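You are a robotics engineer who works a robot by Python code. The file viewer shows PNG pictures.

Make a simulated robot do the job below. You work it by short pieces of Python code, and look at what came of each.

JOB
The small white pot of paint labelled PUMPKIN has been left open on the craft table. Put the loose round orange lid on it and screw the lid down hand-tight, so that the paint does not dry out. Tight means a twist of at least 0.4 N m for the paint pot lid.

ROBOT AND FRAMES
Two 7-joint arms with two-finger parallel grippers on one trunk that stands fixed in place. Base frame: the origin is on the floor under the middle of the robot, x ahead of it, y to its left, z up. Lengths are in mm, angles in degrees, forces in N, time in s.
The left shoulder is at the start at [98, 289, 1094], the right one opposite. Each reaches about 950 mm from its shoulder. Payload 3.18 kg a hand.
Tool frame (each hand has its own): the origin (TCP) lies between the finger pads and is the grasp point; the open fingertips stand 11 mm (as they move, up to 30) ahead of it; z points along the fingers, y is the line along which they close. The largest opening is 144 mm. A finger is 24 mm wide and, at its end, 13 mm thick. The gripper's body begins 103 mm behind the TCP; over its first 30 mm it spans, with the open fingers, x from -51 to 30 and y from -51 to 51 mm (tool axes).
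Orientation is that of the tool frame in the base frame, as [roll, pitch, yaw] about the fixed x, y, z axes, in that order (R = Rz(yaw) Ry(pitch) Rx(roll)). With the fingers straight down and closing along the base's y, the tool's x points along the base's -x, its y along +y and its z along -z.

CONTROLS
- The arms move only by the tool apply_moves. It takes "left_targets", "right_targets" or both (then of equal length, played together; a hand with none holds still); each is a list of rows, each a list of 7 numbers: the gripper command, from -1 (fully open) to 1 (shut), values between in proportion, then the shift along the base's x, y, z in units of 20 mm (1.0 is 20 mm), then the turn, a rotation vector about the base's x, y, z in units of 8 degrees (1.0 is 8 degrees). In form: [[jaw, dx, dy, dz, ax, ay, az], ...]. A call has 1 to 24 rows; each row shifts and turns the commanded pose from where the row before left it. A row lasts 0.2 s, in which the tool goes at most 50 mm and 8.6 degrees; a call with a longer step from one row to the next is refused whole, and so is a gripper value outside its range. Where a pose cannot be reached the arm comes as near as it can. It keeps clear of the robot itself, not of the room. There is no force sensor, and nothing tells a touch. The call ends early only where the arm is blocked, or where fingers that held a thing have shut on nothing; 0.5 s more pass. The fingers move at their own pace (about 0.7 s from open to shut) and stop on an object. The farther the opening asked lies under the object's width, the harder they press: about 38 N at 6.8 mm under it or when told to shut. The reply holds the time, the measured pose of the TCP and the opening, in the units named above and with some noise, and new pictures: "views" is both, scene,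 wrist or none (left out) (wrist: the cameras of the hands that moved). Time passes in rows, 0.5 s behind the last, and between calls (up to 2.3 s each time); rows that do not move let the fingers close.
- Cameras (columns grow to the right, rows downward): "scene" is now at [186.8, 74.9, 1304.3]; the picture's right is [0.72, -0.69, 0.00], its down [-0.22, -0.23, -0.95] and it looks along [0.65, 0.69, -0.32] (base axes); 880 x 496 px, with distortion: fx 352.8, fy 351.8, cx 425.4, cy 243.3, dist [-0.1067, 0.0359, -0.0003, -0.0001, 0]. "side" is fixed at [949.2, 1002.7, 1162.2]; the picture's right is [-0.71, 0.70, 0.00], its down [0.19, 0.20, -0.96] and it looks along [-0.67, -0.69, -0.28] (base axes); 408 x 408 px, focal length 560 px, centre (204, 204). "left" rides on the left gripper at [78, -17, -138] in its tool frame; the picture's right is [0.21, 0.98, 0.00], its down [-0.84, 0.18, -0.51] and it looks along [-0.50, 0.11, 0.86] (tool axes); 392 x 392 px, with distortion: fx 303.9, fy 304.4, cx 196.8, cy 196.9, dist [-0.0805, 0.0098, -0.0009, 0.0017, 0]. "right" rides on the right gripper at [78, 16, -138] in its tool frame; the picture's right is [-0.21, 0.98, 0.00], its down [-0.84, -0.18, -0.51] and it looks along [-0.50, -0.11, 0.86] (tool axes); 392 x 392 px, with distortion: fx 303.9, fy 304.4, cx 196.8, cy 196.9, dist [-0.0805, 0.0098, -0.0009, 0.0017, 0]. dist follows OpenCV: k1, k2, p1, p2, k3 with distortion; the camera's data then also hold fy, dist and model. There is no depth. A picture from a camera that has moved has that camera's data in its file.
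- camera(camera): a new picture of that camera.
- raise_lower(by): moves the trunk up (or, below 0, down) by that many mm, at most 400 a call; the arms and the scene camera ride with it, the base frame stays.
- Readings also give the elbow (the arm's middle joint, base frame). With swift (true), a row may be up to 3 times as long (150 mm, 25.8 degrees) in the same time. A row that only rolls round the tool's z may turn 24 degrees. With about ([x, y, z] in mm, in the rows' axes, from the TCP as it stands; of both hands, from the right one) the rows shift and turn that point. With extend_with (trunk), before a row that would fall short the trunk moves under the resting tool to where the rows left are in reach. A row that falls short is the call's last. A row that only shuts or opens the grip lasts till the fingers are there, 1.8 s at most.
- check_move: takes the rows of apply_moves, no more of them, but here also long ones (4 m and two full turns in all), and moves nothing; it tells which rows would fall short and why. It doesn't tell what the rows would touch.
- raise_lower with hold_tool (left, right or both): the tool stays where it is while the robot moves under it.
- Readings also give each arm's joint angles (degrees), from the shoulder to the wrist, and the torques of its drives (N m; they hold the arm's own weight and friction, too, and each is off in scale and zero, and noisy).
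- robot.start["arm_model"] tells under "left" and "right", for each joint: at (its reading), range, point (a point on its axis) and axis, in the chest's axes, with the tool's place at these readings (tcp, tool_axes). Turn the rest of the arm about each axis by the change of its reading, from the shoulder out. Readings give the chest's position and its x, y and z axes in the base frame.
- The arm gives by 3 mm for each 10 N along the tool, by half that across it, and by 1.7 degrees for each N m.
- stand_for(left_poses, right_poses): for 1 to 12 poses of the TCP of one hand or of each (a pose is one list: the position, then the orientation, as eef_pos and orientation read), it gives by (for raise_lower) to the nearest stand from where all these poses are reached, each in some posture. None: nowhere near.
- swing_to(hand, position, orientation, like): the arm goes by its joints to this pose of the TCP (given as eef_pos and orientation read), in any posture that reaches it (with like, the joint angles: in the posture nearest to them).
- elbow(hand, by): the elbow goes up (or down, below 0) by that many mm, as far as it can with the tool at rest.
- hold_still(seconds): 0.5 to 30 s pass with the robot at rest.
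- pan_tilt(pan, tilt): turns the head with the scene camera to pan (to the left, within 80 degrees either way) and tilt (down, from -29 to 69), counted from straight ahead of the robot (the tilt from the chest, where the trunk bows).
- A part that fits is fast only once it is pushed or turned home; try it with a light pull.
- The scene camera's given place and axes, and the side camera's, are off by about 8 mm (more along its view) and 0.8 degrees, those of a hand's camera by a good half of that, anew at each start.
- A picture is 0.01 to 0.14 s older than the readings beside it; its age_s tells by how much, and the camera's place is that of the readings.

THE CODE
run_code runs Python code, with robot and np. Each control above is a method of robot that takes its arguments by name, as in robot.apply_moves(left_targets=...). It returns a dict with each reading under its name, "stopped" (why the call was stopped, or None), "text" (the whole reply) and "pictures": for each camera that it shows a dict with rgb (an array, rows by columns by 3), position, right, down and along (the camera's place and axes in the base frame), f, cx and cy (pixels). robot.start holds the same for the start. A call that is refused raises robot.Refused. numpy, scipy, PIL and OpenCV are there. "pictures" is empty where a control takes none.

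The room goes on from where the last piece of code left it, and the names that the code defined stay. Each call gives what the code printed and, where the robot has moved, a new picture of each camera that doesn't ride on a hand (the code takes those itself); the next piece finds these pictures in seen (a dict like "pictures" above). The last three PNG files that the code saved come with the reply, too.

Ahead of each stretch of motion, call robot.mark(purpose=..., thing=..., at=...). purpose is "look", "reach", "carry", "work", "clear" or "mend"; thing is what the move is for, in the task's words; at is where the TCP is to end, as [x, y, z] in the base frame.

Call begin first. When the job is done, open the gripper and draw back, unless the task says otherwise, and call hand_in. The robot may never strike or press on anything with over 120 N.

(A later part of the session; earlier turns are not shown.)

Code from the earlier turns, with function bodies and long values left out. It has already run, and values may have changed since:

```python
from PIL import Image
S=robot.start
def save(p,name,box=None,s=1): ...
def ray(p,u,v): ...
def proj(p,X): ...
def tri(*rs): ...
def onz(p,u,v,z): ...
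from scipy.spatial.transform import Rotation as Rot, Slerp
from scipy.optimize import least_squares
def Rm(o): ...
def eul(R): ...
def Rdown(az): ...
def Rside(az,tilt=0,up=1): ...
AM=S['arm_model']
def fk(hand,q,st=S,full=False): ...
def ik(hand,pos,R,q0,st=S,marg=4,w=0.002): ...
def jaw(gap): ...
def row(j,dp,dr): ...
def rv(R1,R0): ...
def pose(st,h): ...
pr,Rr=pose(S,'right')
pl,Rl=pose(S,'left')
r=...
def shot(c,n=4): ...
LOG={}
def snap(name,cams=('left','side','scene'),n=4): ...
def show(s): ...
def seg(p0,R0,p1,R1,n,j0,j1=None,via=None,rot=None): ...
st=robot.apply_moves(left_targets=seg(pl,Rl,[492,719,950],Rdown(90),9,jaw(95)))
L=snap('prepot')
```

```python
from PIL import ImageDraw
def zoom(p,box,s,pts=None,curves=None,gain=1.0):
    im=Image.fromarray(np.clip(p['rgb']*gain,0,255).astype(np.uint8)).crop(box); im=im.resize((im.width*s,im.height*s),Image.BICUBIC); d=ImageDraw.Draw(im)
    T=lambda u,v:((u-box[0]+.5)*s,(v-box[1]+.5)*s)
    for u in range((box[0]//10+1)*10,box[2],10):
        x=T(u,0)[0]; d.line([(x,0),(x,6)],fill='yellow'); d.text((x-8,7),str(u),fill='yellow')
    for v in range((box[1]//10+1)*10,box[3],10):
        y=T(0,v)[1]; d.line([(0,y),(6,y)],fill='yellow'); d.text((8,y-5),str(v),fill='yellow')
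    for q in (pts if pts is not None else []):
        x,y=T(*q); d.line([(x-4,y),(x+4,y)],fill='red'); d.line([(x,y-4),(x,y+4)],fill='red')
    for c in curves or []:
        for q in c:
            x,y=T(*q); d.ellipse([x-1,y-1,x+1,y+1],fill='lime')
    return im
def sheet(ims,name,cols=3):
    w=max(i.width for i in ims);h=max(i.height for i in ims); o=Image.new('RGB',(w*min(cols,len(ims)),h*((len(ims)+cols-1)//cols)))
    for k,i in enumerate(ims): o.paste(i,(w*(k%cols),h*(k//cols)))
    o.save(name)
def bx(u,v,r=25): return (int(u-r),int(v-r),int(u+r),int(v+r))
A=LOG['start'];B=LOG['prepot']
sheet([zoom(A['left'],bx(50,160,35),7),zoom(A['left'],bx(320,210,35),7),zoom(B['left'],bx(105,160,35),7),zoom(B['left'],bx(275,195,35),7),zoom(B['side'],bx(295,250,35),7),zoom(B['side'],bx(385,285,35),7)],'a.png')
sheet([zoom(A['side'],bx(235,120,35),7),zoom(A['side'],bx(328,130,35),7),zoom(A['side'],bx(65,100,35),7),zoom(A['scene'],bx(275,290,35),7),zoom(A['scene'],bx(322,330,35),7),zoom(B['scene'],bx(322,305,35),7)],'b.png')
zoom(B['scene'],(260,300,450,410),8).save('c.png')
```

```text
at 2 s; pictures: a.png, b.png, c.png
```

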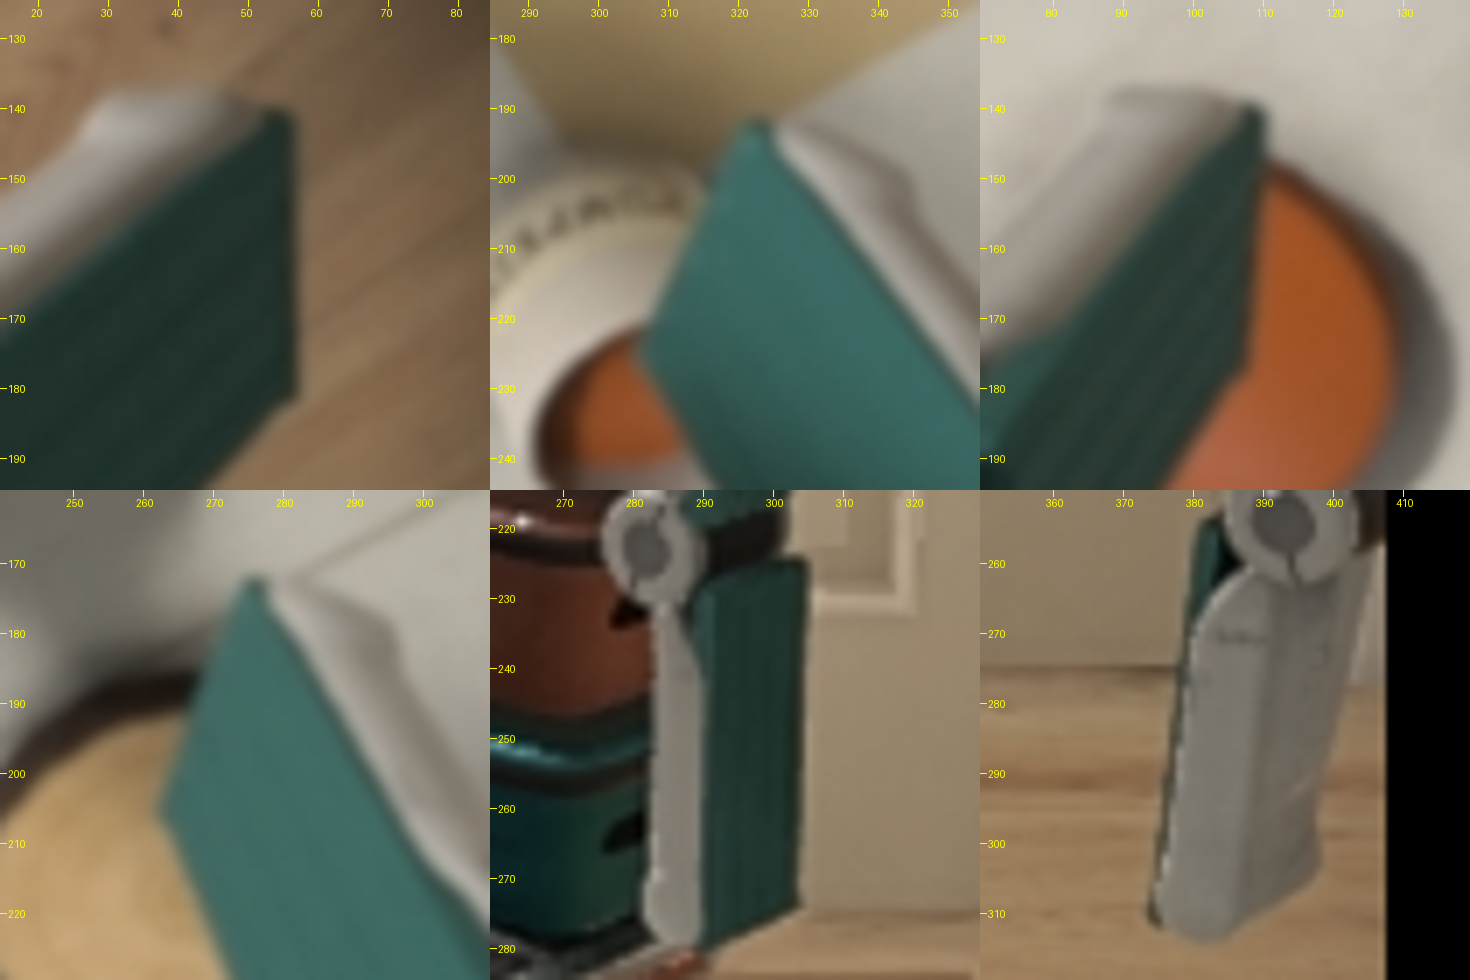

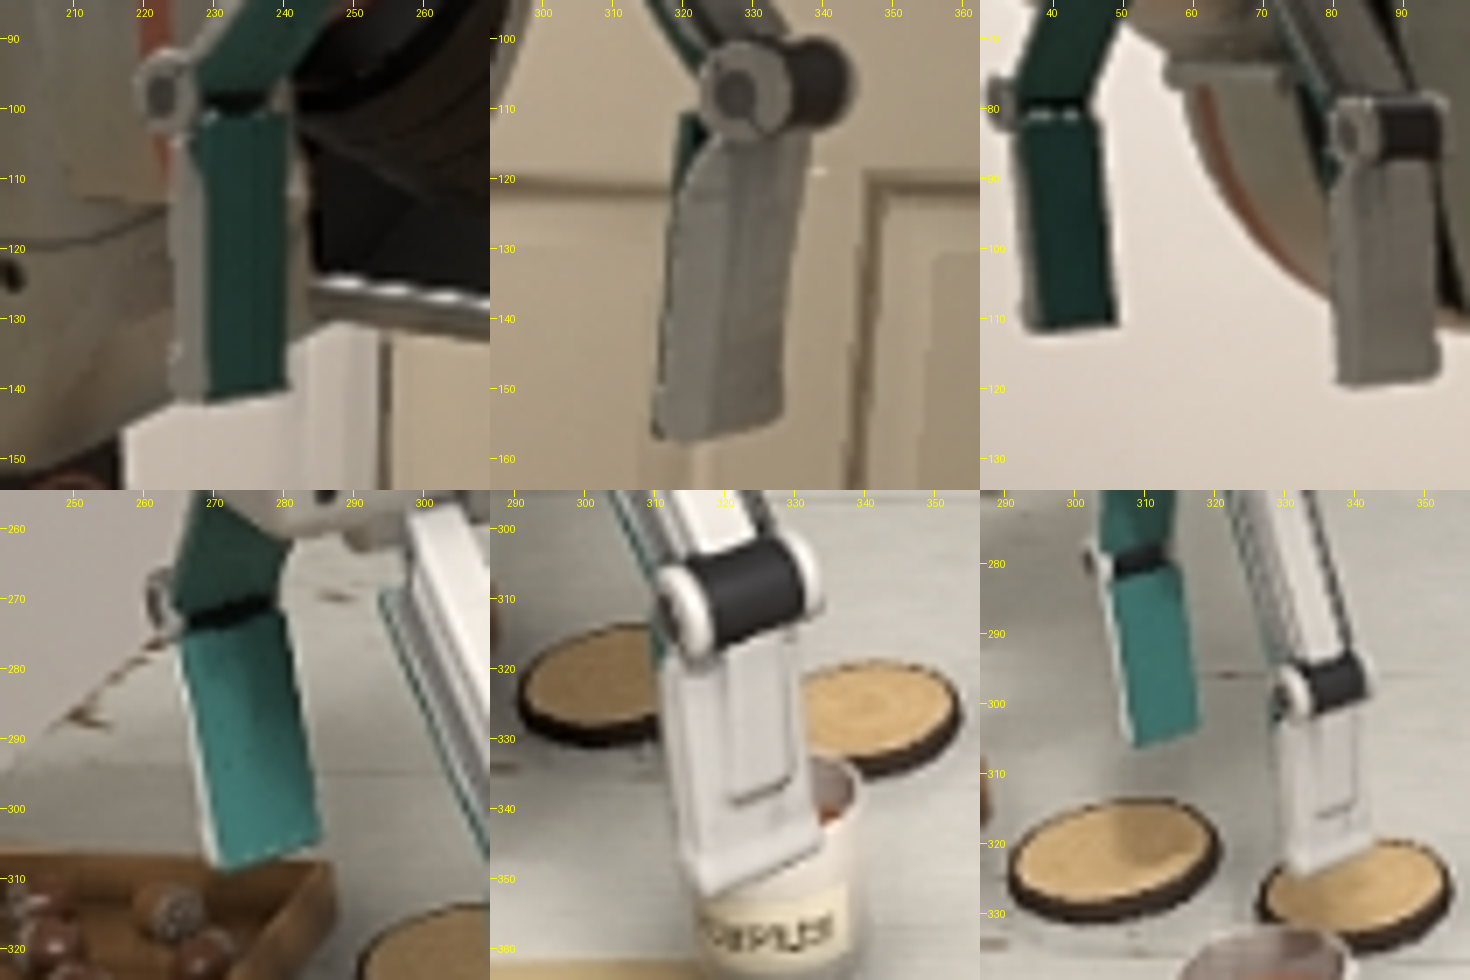

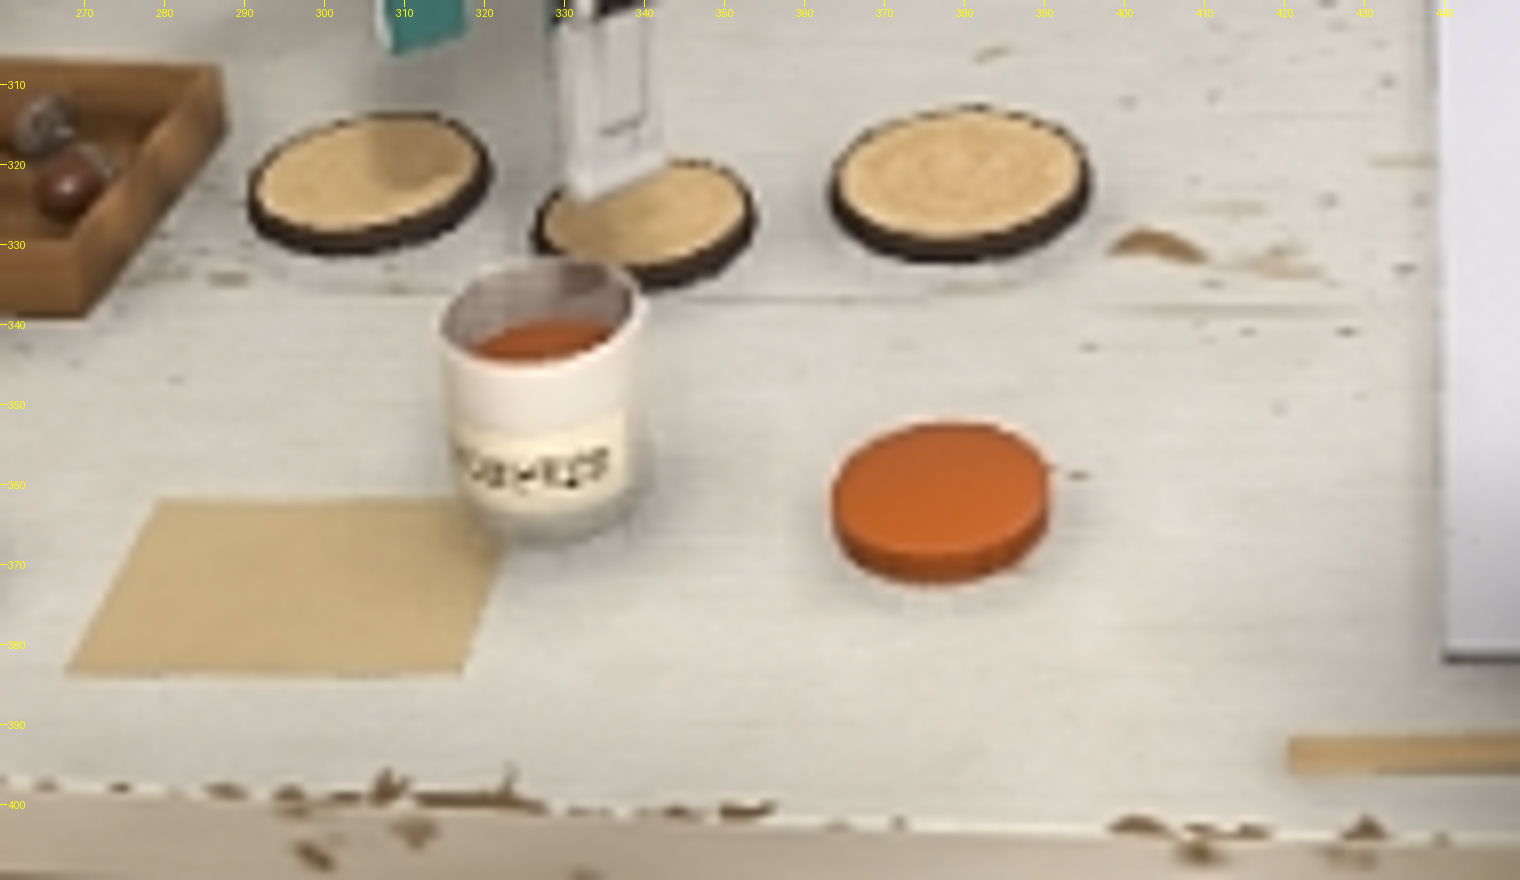

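```python
zoom(A['left'],(120,110,392,340),5).save('a.png')
zoom(B['left'],(90,0,392,340),4).save('b.png')
zoom(B['side'],(130,325,408,408),5).save('c.png')
```

```text
at 2 s; pictures: a.png, b.png, c.png
```

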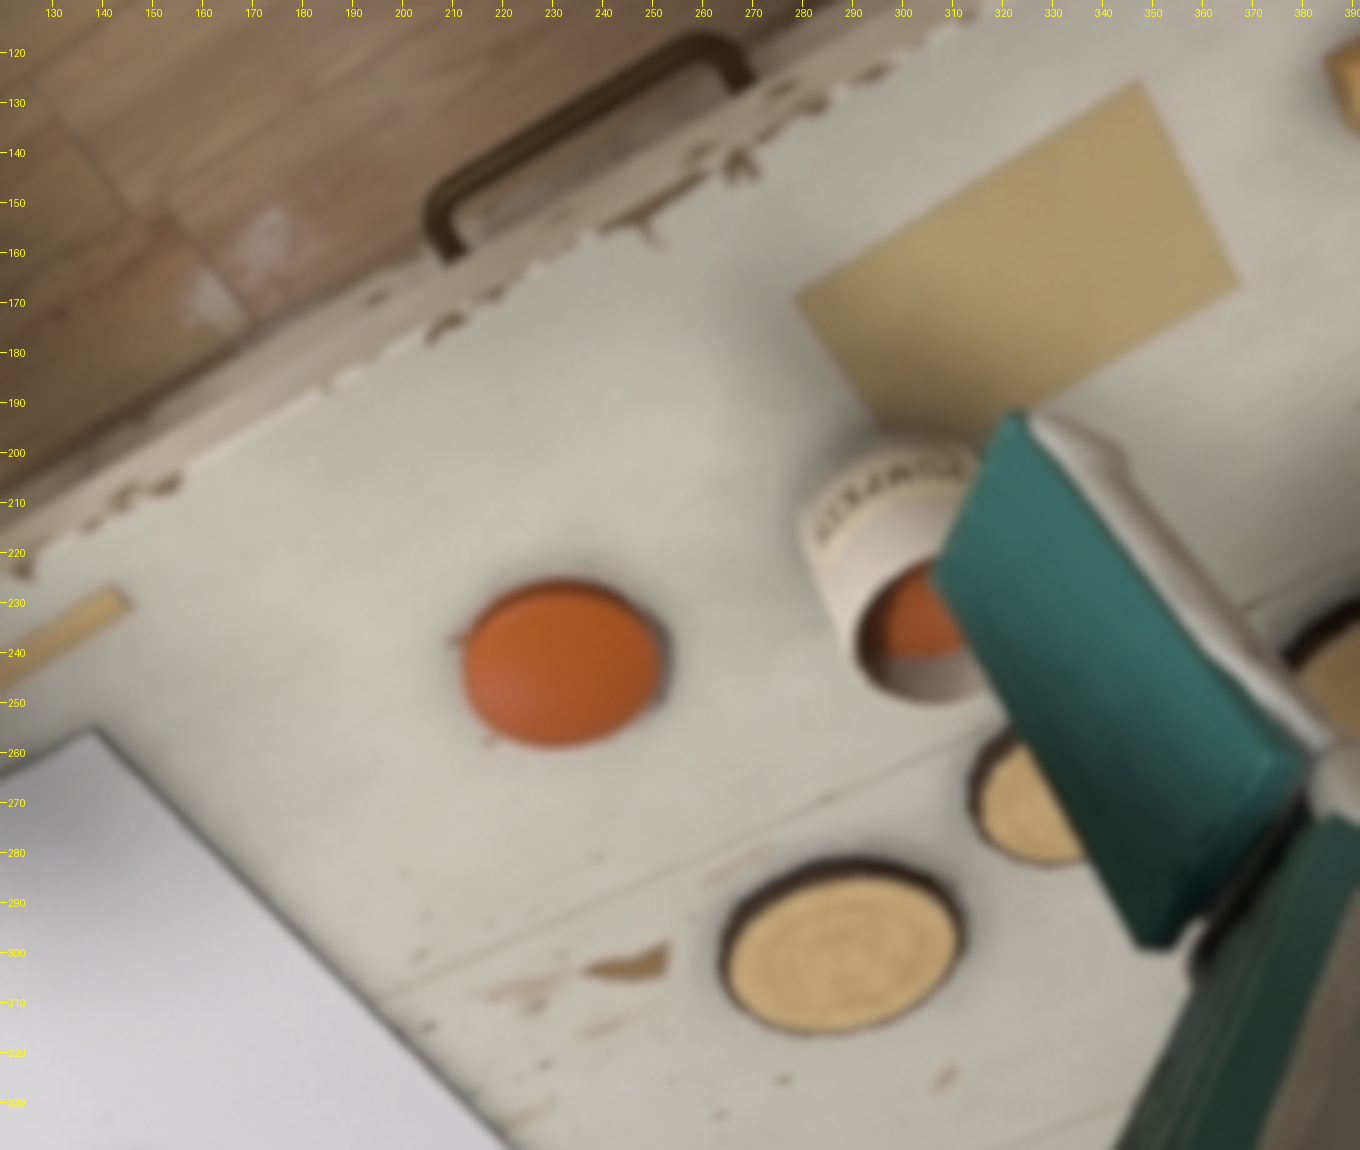

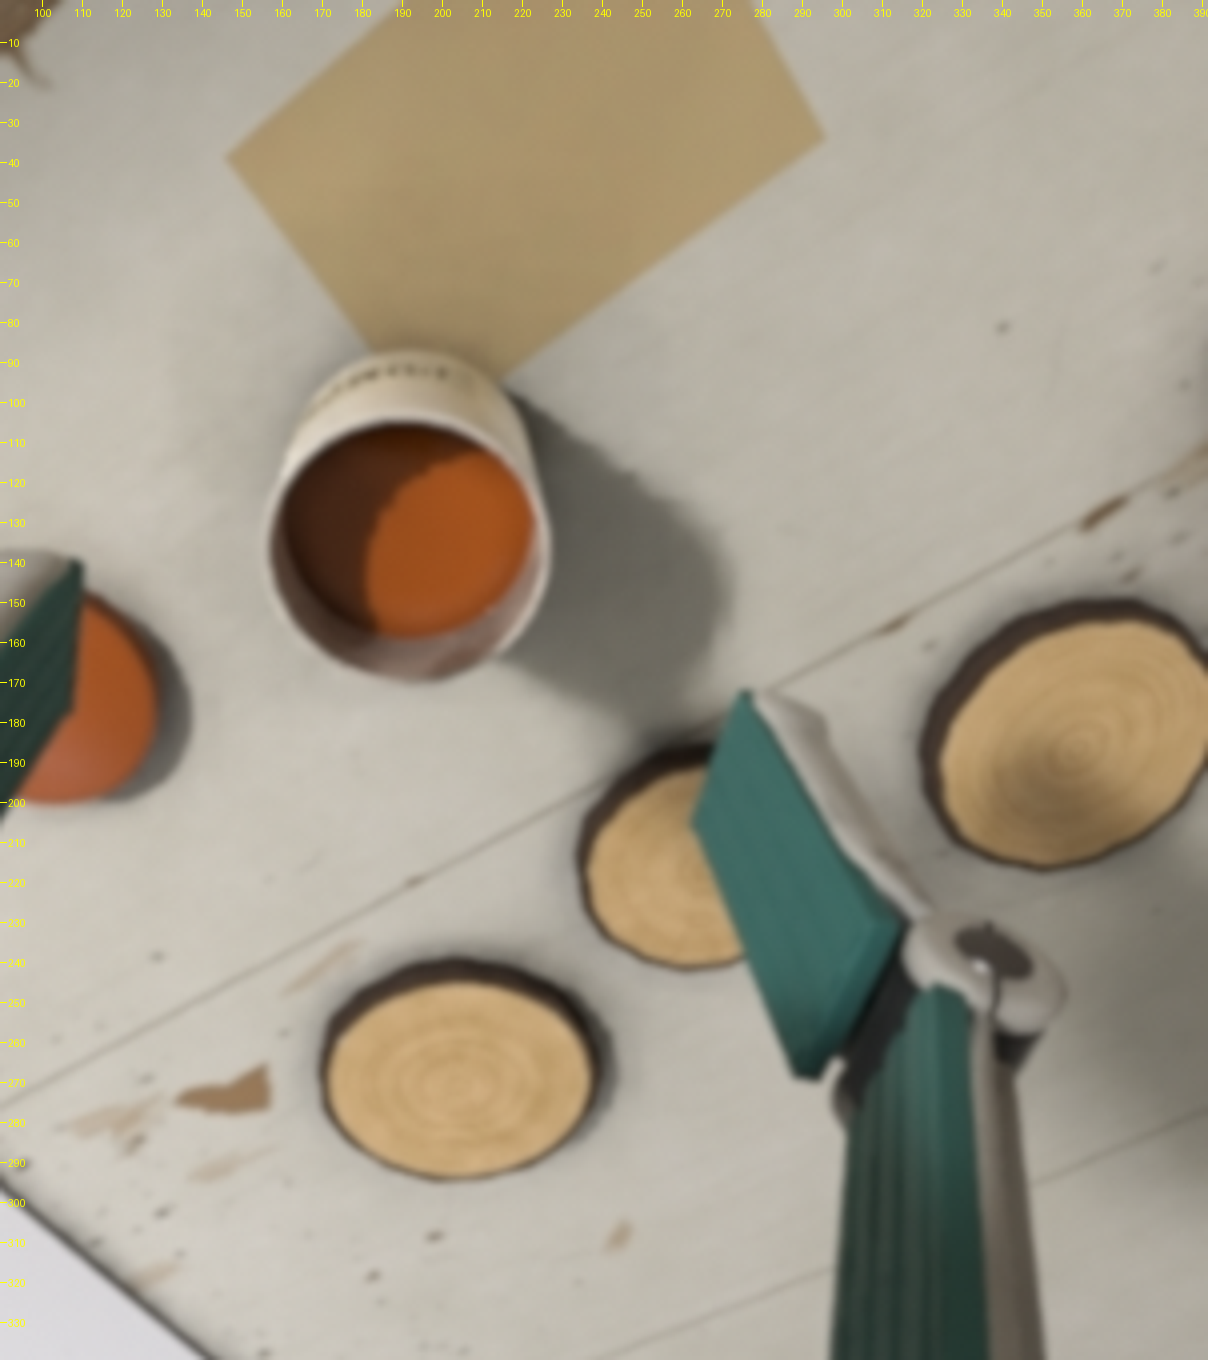

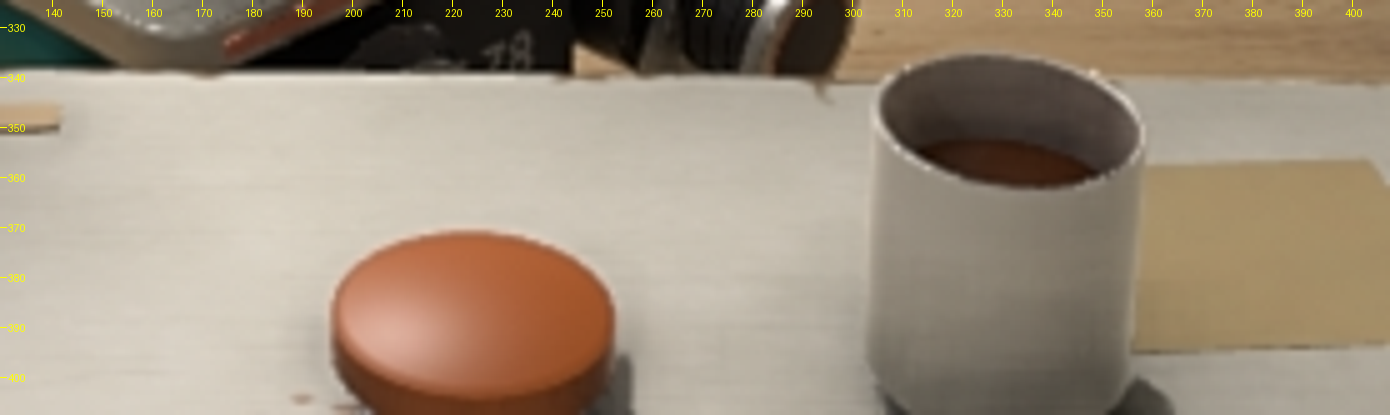

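```python
def cv(box,s): return lambda x,y:(box[0]+x/s-.5,box[1]+y/s-.5)
PAR={} # name:(init,sigma or None)
for c,sp,sr in (('left',3,.4),('right',3,.4),('side',7,.7),('scene',7,.7)):
    PAR['p_'+c]=[np.zeros(3),np.array([sp,sp,sp*1.5])]; PAR['r_'+c]=[np.zeros(3),sr]
PAR['zt']=[np.array([790.]),None]; PAR['fw']=[np.array([12.]),.7]; PAR['tip144']=[np.array([11.]),.7]; PAR['tip95']=[np.array([25.]),10]
PAR['pot']=[np.array([493,720,855.]),None];PAR['potr']=[np.array([25.,26.5]),None]
PAR['lid']=[np.array([566,635,803.]),None];PAR['lidr']=[np.array([30.]),None]
PAR['gapoff']=[np.array([0.]),.5]
def cam(name,c,V):
    p=dict(LOG[name][c]); M=np.stack([p['right'],p['down'],p['along']],1)
    U,_,Vt=np.linalg.svd(M);M=U@Vt
    p['position']=p['position']+M@V['p_'+c]; M=M@Rot.from_rotvec(np.radians(V['r_'+c])).as_matrix()
    p['right'],p['down'],p['along']=M.T; return p
OBS=[]
def addpts(name,c,f,d):
    for k,xy in d.items():
        uv=np.array(f(*xy)); free=k in('stick','disc1')
        if k not in PAR:
            X=onz(LOG[name][c],*uv,792); PAR[k]=[X if free else X[:2],None]
        OBS.append((name,c,k,lambda p,V,k=k,uv=uv:(proj(p,V[k] if len(V[k])==3 else np.r_[V[k],V['zt']+(0.4 if k[0]=='c' and k!='chip' else 0)])[0]-uv)/.5))
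def addfinger(name,c,hand,tip,d):
    s=LOG[name]['st'];P0,R0=pose(s,hand);g=s[hand+'_finger_gap']
    if g>143:g=144
    for (sx,sy),uv in d.items():
        OBS.append((name,c,f'f{sx}{sy}',lambda p,V,sx=sx,sy=sy,uv=uv:(proj(p,P0+R0@np.array([sx*V['fw'][0],sy*(g/2+V['gapoff'][0]),V[tip][0]]))[0]-uv)/.7))
def circres(p,C,r,uvs):
    out=[]
    for uv in uvs:
        X=onz(p,*uv,C[2]); a=np.arctan2(X[1]-C[1],X[0]-C[0])
        q=proj(p,np.array([C+r*np.array([np.cos(b),np.sin(b),0]) for b in (a-.02,a+.02)]))
        t=q[1]-q[0];t/=np.linalg.norm(t); d=np.array(uv)-q.mean(0); out.append(d[0]*t[1]-d[1]*t[0])
    return np.array(out)
def addcirc(name,c,f,lab,get,pts):
    uvs=[f(*q) for q in pts]
    OBS.append((name,c,lab,lambda p,V:circres(p,*get(V),uvs)/.5))
fa=cv((120,110),5);fb=cv((90,0),4);fs=cv((260,300),8);fd=cv((130,325),5)
addpts('start','left',fa,dict(c1=(791,298),c2=(1139,77),c3=(1243,286),s1=(598,858),s2=(783,1080),s3=(720,1115),s4=(545,1064),s5=(430,1026),s6=(945,1078),chip=(669,942),s7=(421,956),s8=(457,640),stick=(123,594),disc1=(842,954)))
addpts('prepot','left',fb,dict(c1=(224,158),c3=(827,138),s1=(157,957),s2=(434,1236),s3=(373,1276),s4=(162,1212),s5=(23,1164),s6=(619,1236),chip=(268,1063),s9=(1003,327),disc1=(459,1080)))
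addpts('prepot','scene',fs,dict(c1=(463,674),c2=(64,674),c3=(159,499),s1=(1090,347),s2=(1128,101),s3=(1214,96),s4=(1329,200),s5=(1405,268),s6=(990,54),s7=(1347,331),s8=(1078,475),s9=(176,379),stick=(1288,753),disc1=(960,173)))
addpts('prepot','side',fd,dict(c2=(1370,159),s8=(302,399),stick=(61,115)))
addfinger('start','left','left','tip144',{(1,-1):(56.5,140.5),(-1,-1):(57.3,181.5),(1,1):(321.3,191),(-1,1):(305,225)})
addfinger('prepot','left','left','tip95',{(1,-1):(110.3,139.5),(-1,-1):(107.7,177.5),(1,1):(274.3,171.7),(-1,1):(262,205.3)})
addfinger('prepot','side','left','tip95',{(-1,-1):(290.3,280.3),(1,-1):(304.2,273.8),(-1,1):(373.3,311.5)})
addfinger('start','side','left','tip144',{(-1,-1):(229.7,142.2),(1,-1):(240.5,140.2),(-1,1):(315.5,157)})
addfinger('start','side','right','tip144',{(-1,-1):(38.7,112.2),(1,-1):(49.7,111.2)})
addfinger('start','scene','left','tip144',{(1,1):(271.2,308.8),(-1,1):(285.5,304.8)})
addfinger('prepot','scene','left','tip95',{(1,1):(308.8,306.3),(-1,1):(317.8,303.8)})
gin=lambda V:(V['pot'],V['potr'][0]);gout=lambda V:(V['pot'],V['potr'][1]);gl=lambda V:(V['lid'],V['lidr'][0]);glb=lambda V:(np.r_[V['lid'][:2],V['zt']],V['lidr'][0])
addcirc('prepot','left',fb,'in',gin,[(400,421),(534,530),(413,682),(272,550),(300,468),(490,452)])
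addcirc('prepot','side',fd,'in',gin,[(985,55),(1141,133),(1030,187),(879,104)])
addcirc('prepot','scene',fs,'in',gin,[(442,325),(525,365),(634,298),(560,260)])
addcirc('start','left',fa,'in',gin,[(855,640),(932,702)])
addcirc('prepot','left',fb,'out',gout,[(551,545),(263,550)])
addcirc('prepot','side',fd,'out',gout,[(871,104),(1147,135)])
addcirc('prepot','side',fd,'lid',gl,[(333,316),(470,231),(614,318),(475,398)])
addcirc('prepot','scene',fs,'lid',gl,[(833,500),(955,421),(1049,480),(930,555)])
addcirc('start','left',fa,'lid',gl,[(461,668),(555,747),(660,665),(560,589)])
addcirc('prepot','left',fb,'lid',gl,[(158,705),(60,804)])
addcirc('prepot','scene',fs,'lidb',glb,[(935,586)]);addcirc('start','left',fa,'lidb',glb,[(562,577)])
V={}
def solve(verbose=True):
    global V
    ks=list(PAR);sz=np.cumsum([0]+[len(PAR[k][0]) for k in ks])
    un=lambda x:{k:x[sz[i]:sz[i+1]] for i,k in enumerate(ks)}
    def f(x):
        W=un(x);cs={};r=[]
        for n,c,l,fn in OBS:
            if (n,c) not in cs: cs[n,c]=cam(n,c,W)
            r.append(fn(cs[n,c],W))
        for k in ks:
            if PAR[k][1] is not None:r.append((W[k]-PAR[k][0])/PAR[k][1])
        return np.concatenate(r)
    s=least_squares(f,np.concatenate([V.get(k,PAR[k][0]) for k in ks]),loss='soft_l1',f_scale=2,max_nfev=25,diff_step=None)
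    V=un(s.x);sd=un(np.sqrt(np.diag(np.linalg.pinv(s.jac.T@s.jac))))
    print('rms',np.sqrt(np.mean(s.fun**2)))
    for k in ks:
        if not(k[0] in 'sc' and len(V[k])==2):print(k,np.round(V[k],2).tolist(),'+-',np.round(sd[k],2).tolist())
    for n,c,l,fn in OBS:
        r=fn(cam(n,c,V),V)
        if np.abs(r).max()>2:print('  big',n,c,l,r)
solve()
```

```text
rms 2.7265643259178374
p_left [2.23, 0.18, 2.75] +- [0.42, 0.51, 0.89]
r_left [0.21, 0.28, 0.01] +- [0.11, 0.11, 0.09]
p_right [-0.0, -0.0, -0.0] +- [3.0, 3.0, 4.5]
r_right [-0.0, -0.0, -0.0] +- [0.4, 0.4, 0.4]
p_side [-5.32, -3.32, 1.88] +- [1.93, 2.33, 1.87]
r_side [-0.01, -0.01, -0.01] +- [0.17, 0.14, 0.15]
p_scene [-0.81, -0.77, 10.38] +- [2.48, 2.4, 2.43]
r_scene [0.29, -0.17, -0.06] +- [0.15, 0.15, 0.16]
zt [797.42] +- [1.11]
fw [12.01] +- [0.16]
tip144 [10.96] +- [0.68]
tip95 [26.02] +- [0.86]
pot [491.78, 718.07, 858.8] +- [0.35, 0.26, 1.0]
potr [26.24, 28.09] +- [0.19, 0.26]
lid [566.17, 635.8, 807.93] +- [0.58, 0.54, 1.1]
lidr [30.7] +- [0.25]
gapoff [0.8] +- [0.26]
stick [570.88, 498.09, 799.82] +- [0.78, 0.88, 1.18]
disc1 [672.69, 771.42, 805.79] +- [1.78, 0.92, 2.04]
  big start left s8 [ 8.9 35.2]
  big prepot scene s8 [0.1 3.5]
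  big prepot side s8 [-0.5 -2.8]
  big prepot left in [-0.4  2.1 -1.2  0.7 -0.6  0.5]
  big prepot left lid [-2.1 -0.1]
at 2 s; pictures: none, as the robot has not moved
```

```python
OBS=[o for o in OBS if not(o[:3]==('start','left','s8'))]
addpts('start','left',fa,dict(s8=(489,741)))
solve()
def circ(C,r,n=60,R=np.eye(3)):
    a=np.linspace(0,2*np.pi,n,endpoint=False); return np.array(C)+r*np.stack([np.cos(a),np.sin(a),0*a],1)@R.T
def ov(p): return [proj(p,circ(*gout(V))),proj(p,circ(np.r_[V['pot'][:2],V['zt']],V['potr'][1])),proj(p,circ(*gl(V))),proj(p,circ(*glb(V)))]
p=cam('prepot','side',V);zoom(p,(180,325,380,408),6,curves=ov(p)).save('a.png')
p=cam('prepot','scene',V);zoom(p,(300,320,400,380),12,curves=ov(p)).save('b.png')
p=cam('prepot','left',V);zoom(p,(90,70,250,210),6,curves=ov(p)).save('c.png')
```

```text
rms 0.5208671534803427
p_left [1.97, 0.42, 2.36] +- [0.41, 0.51, 0.88]
r_left [0.29, 0.35, 0.09] +- [0.11, 0.11, 0.09]
p_right [-0.0, 0.0, -0.0] +- [3.0, 3.0, 4.5]
r_right [0.0, 0.0, 0.0] +- [0.4, 0.4, 0.4]
p_side [-6.76, -0.07, 1.86] +- [1.86, 2.15, 1.82]
r_side [0.23, 0.1, -0.28] +- [0.15, 0.14, 0.13]
p_scene [-0.39, 0.19, 11.79] +- [2.44, 2.37, 2.37]
r_scene [0.34, -0.24, 0.03] +- [0.15, 0.15, 0.16]
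zt [798.52] +- [1.06]
fw [12.04] +- [0.16]
tip144 [10.93] +- [0.68]
tip95 [26.23] +- [0.85]
pot [491.56, 718.22, 858.73] +- [0.35, 0.26, 0.99]
potr [26.28, 28.12] +- [0.19, 0.25]
lid [565.76, 636.18, 807.63] +- [0.57, 0.52, 1.08]
lidr [30.73] +- [0.24]
gapoff [0.94] +- [0.26]
stick [570.44, 498.68, 799.46] +- [0.78, 0.84, 1.15]
disc1 [671.62, 771.26, 806.53] +- [1.75, 0.92, 2.02]
  big prepot left in [-0.4  2.2 -1.1  0.5 -0.8  0.6]
at 2 s; pictures: a.png, b.png, c.png
```

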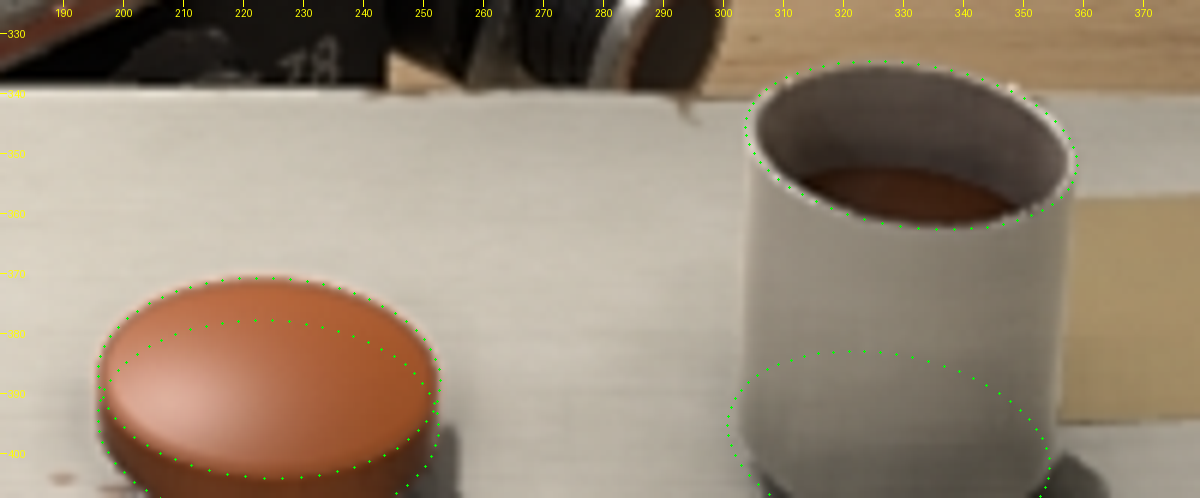

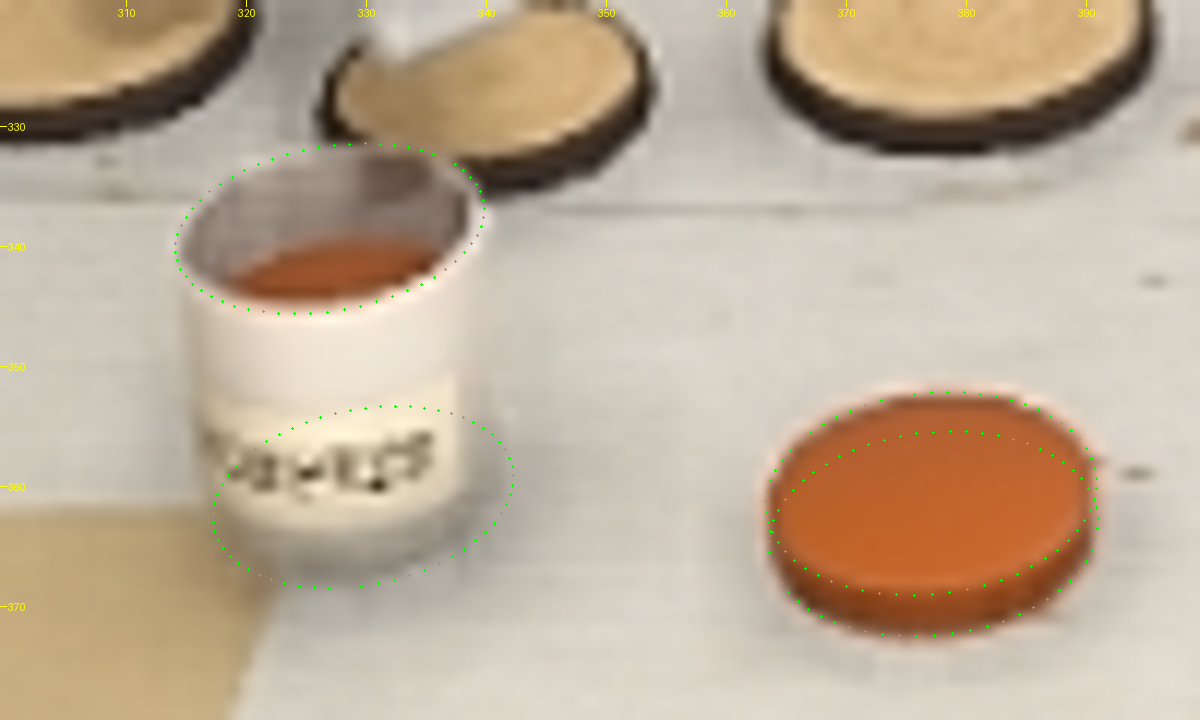

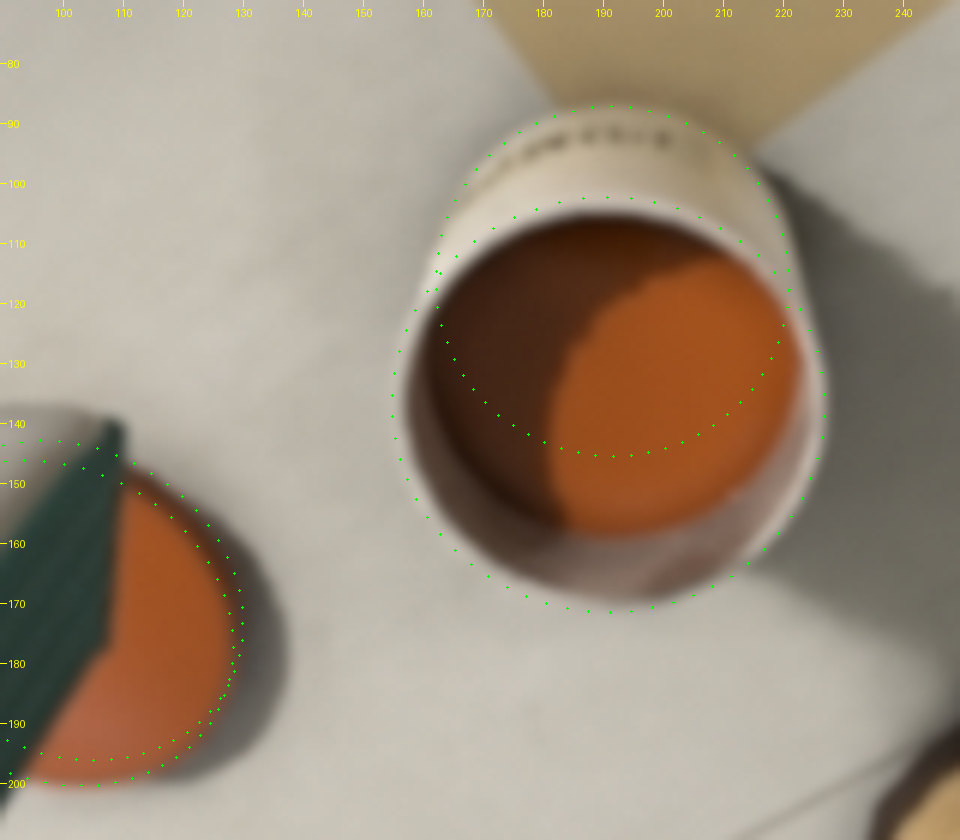

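```python
def brief(s):
    print('stopped',s['stopped'],'t',s['clock'])
    for h in('left','right'):
        print(h,s[h+'_eef_pos'],s[h+'_orientation'],'gap',s[h+'_finger_gap'],'\n   q',s[h+'_joint angles'],'\n   T',s[h+'_joint torques'])
    for k in s:
        if 'allow' in k: print(k,s[k])
pl,Rl=pose(st,'left')
robot.mark(purpose='reach',thing='pot of paint labelled PUMPKIN',at=[491.2,718.3,866])
st=robot.apply_moves(left_targets=seg(pl,Rl,[491.2,718.3,866],Rdown(90),6,jaw(78)))
brief(st)
L=snap('atpot')
p=cam('atpot','left',V);zoom(p,(0,0,392,392),3,curves=ov(p)).save('a.png')
p=cam('atpot','side',V);zoom(p,(250,270,408,408),6).save('b.png')
```

```text
stopped None t 4.1
left [491.6, 719.9, 867.7] [180.0, 0.0, 179.9] gap 78.1 
   q [-10.2, 109.4, 4.1, 77.8, 138.6, -89.1, 15.6] 
   T [11.59, 20.07, 7.05, -2.59, -0.21, 0.16, 0.04]
right [411.4, 80.6, 1049.1] [-180.0, -0.1, -180.0] gap 143.8 
   q [135.4, -0.1, -89.0, 93.3, -92.3, 108.1, -121.2] 
   T [17.21, 6.57, 9.88, -4.97, 0.13, 0.16, -0.07]
left joints allow a turn about the tool's z of [200.0, -180.0]
at 4 s; pictures: scene, side, a.png, b.png
```

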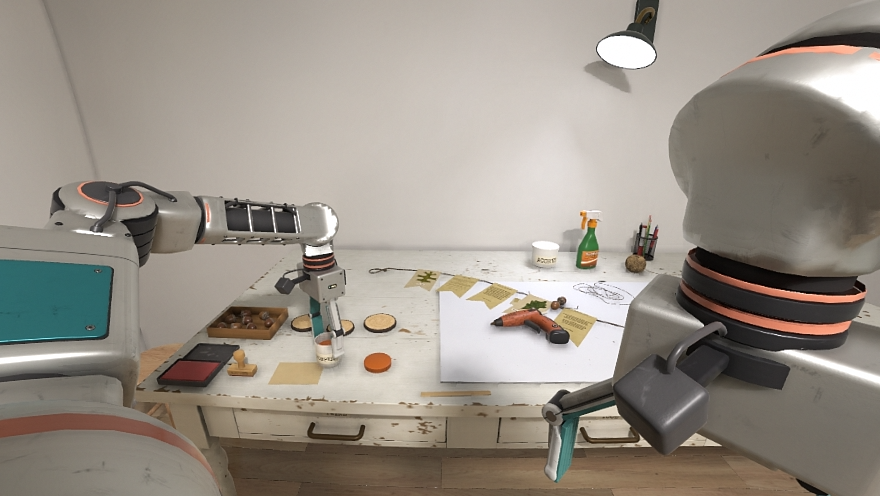

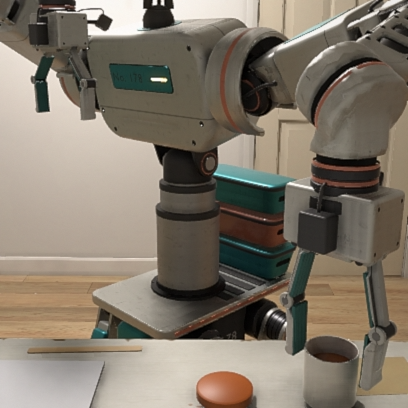

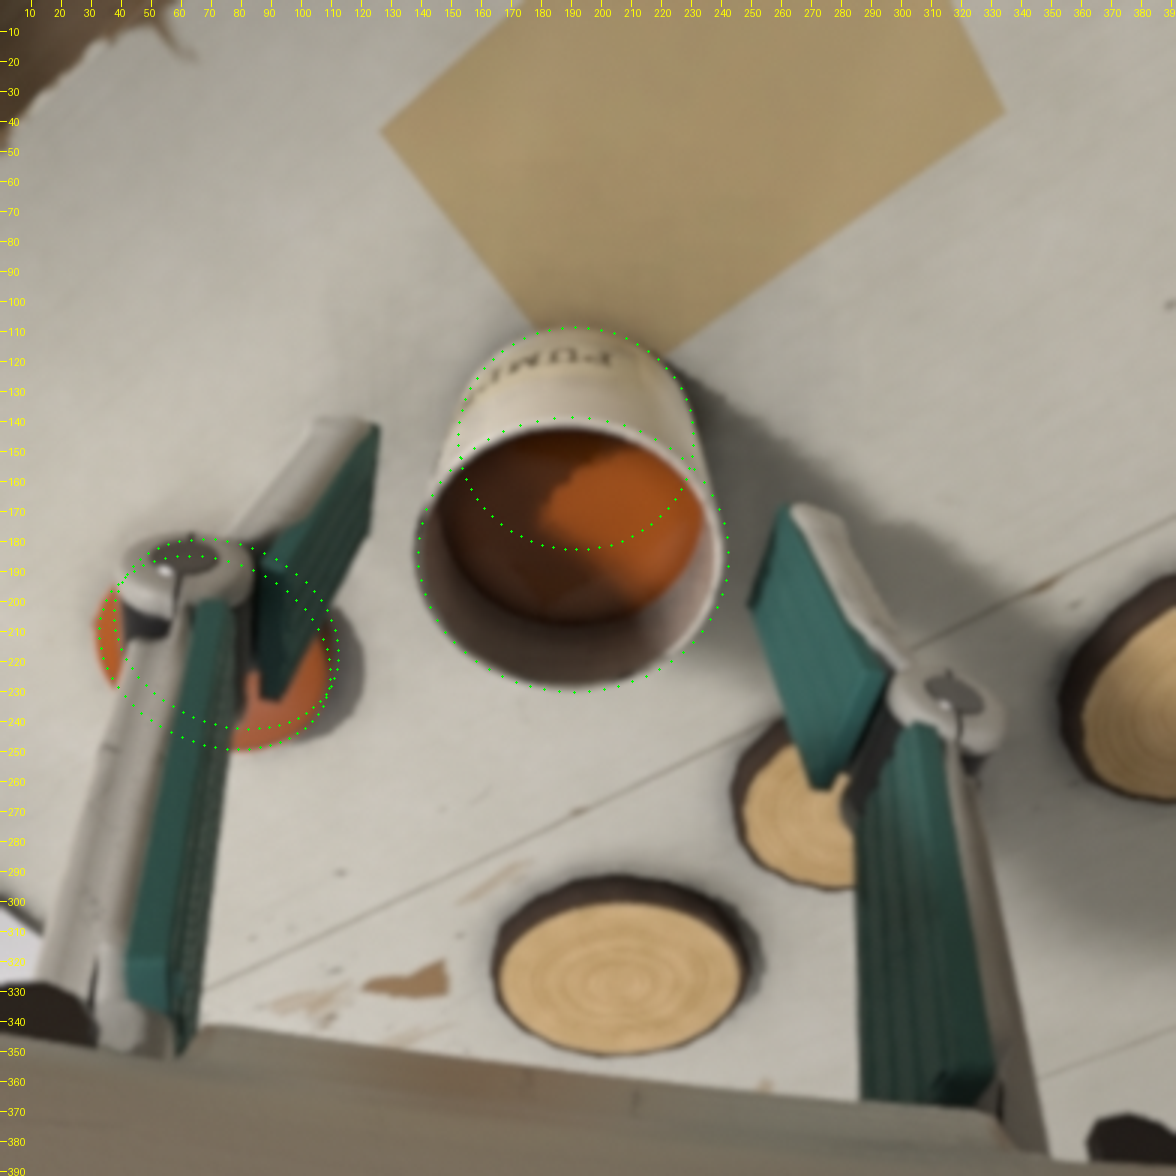

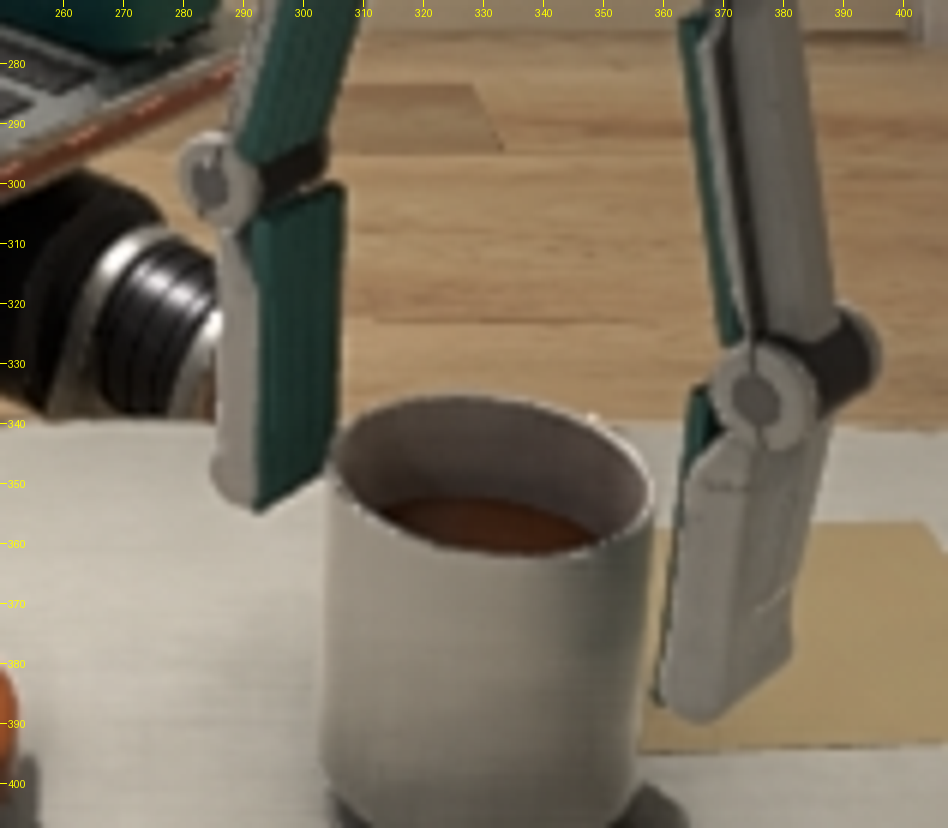

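```python
CMD={'left':[np.array([492.3,718.9,866.6]),Rdown(90)],'right':list(pose(S,'right'))}
JAW={'left':jaw(78),'right':-1.}
def go(left=None,right=None,**kw):
    global st
    a={}
    if left is not None:a['left_targets']=left
    if right is not None:a['right_targets']=right
    st=robot.apply_moves(**a,**kw)
    for h,rows in(('left',left),('right',right)):
        for r in rows or []:
            CMD[h][0]=CMD[h][0]+20*np.array(r[1:4]); CMD[h][1]=Rot.from_rotvec(np.radians(8*np.array(r[4:7]))).as_matrix()@CMD[h][1]; JAW[h]=r[0]
    if st['stopped']: print('STOPPED',st['text'])
    return st
Z=[0,0,0]
go(left=[row(jaw(62),[-.5,-1,-.6],Z),row(jaw(50),Z,Z),row(jaw(50),Z,Z)])
brief(st)
L=snap('potgrip')
p=cam('potgrip','left',V);zoom(p,(100,80,300,280),5,curves=ov(p)).save('a.png')
H=np.array([600,380,950.]);AZ=65
rl=seg(*CMD['left'],H+[0,0,110],Rdown(AZ),20,JAW['left'],via=[CMD['left'][0]+[0,0,130],H+[-50,150,125]])
rr=seg(*CMD['right'],H,Rside(AZ),24,jaw(90),via=[H-[60,150,0]])
print(np.abs(np.array(rr)[:,4:]).max(),np.linalg.norm(np.array(rr)[:,4:],axis=1).max()*8,np.linalg.norm(np.array(rl)[:,1:4],axis=1).max()*20)
print(robot.check_move(left_targets=rl+[row(JAW['left'],Z,Z)]*4,right_targets=rr)['text'])
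```

```text
stopped None t 5.0
left [491.0, 718.6, 866.8] [-179.9, 0.0, 179.9] gap 55.4 
   q [-9.9, 109.2, 3.9, 78.1, 138.5, -89.1, 15.8] 
   T [12.6, 20.3, 7.02, -2.83, -0.11, 0.07, 0.04]
right [411.4, 80.6, 1048.9] [-180.0, -0.1, -180.0] gap 143.8 
   q [135.4, -0.1, -89.0, 93.3, -92.3, 108.1, -121.2] 
   T [17.51, 6.45, 10.02, -4.73, 0.13, 0.19, -0.05]
left joints allow a turn about the tool's z of [200.0, -180.0]
0.6221926208911122 7.712714903316282 32.296056975998575
every row is in reach
at 5 s; pictures: scene, side, a.png
```

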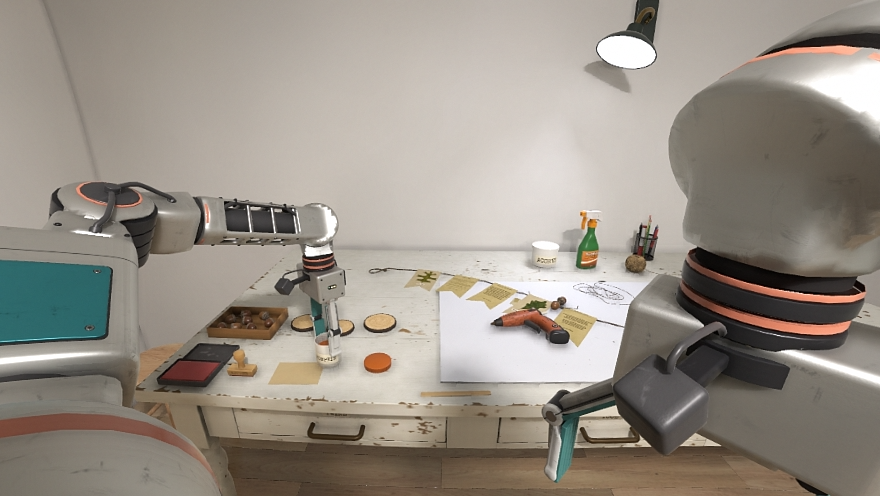

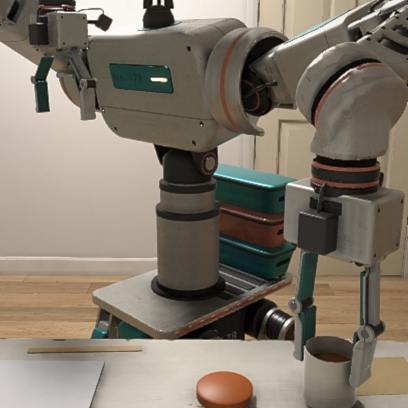

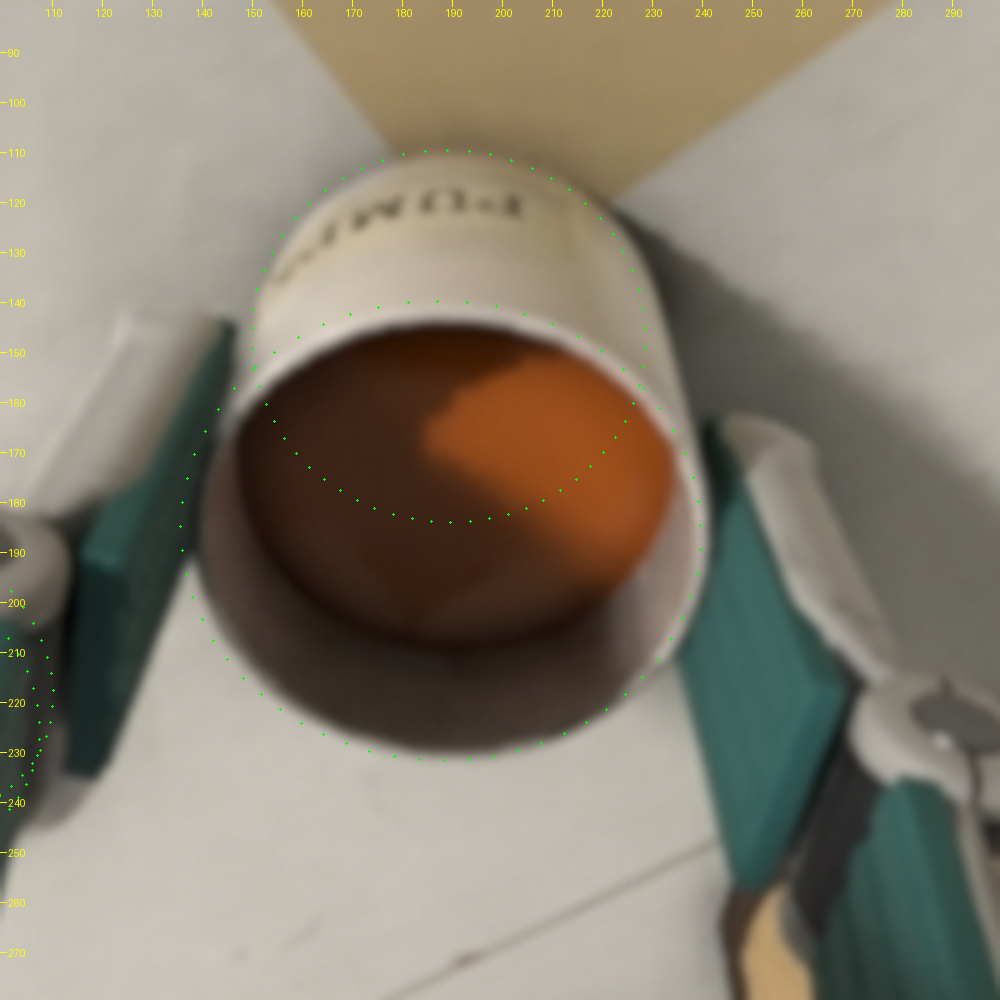

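```python
POT0=dict(pos=np.array(st['left_eef_pos']),az=90)
rl=seg(*CMD['left'],H+[0,0,100],Rdown(AZ),24,JAW['left'],via=[CMD['left'][0]+[0,0,140],H+[-35,110,145]])
rr=seg(*CMD['right'],H,Rside(AZ),22,jaw(85),via=[H-[60,150,0]])+[row(jaw(85),Z,Z)]*2
c=robot.check_move(left_targets=rl,right_targets=rr)['text'];print(c)
if c.startswith('every row'):
    robot.mark(purpose='carry',thing='pot of paint, to the right hand that holds it',at=list(H+[0,0,48]))
    go(left=rl,right=rr); brief(st)
    L=snap('meet',cams=('left','right','side','scene'))
    zoom(L['left'],(0,0,392,392),3).save('a.png');zoom(L['right'],(0,0,392,392),3).save('b.png');zoom(L['side'],(0,100,150,260),7).save('c.png')
```

```text
every row is in reach
stopped None t 11.2
left [600.3, 379.9, 1051.9] [-179.8, -0.1, 154.9] gap 55.4 
   q [-28.7, 135.2, 50.3, 86.9, 157.5, -109.8, 40.9] 
   T [18.81, 7.15, 7.36, -3.84, -0.24, 0.19, -0.01]
right [599.6, 379.4, 949.8] [157.3, -89.8, 87.9] gap 85.2 
   q [93.0, -13.6, -101.7, 70.2, -28.3, -27.1, -52.4] 
   T [20.75, -1.73, 11.25, 0.66, -0.37, -0.46, -0.01]
left joints allow a turn about the tool's z of [250.0, -140.0]
right joints allow a turn about the tool's z of [50.0, -10.0]
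at 11 s; pictures: scene, side, a.png, b.png, c.png
```

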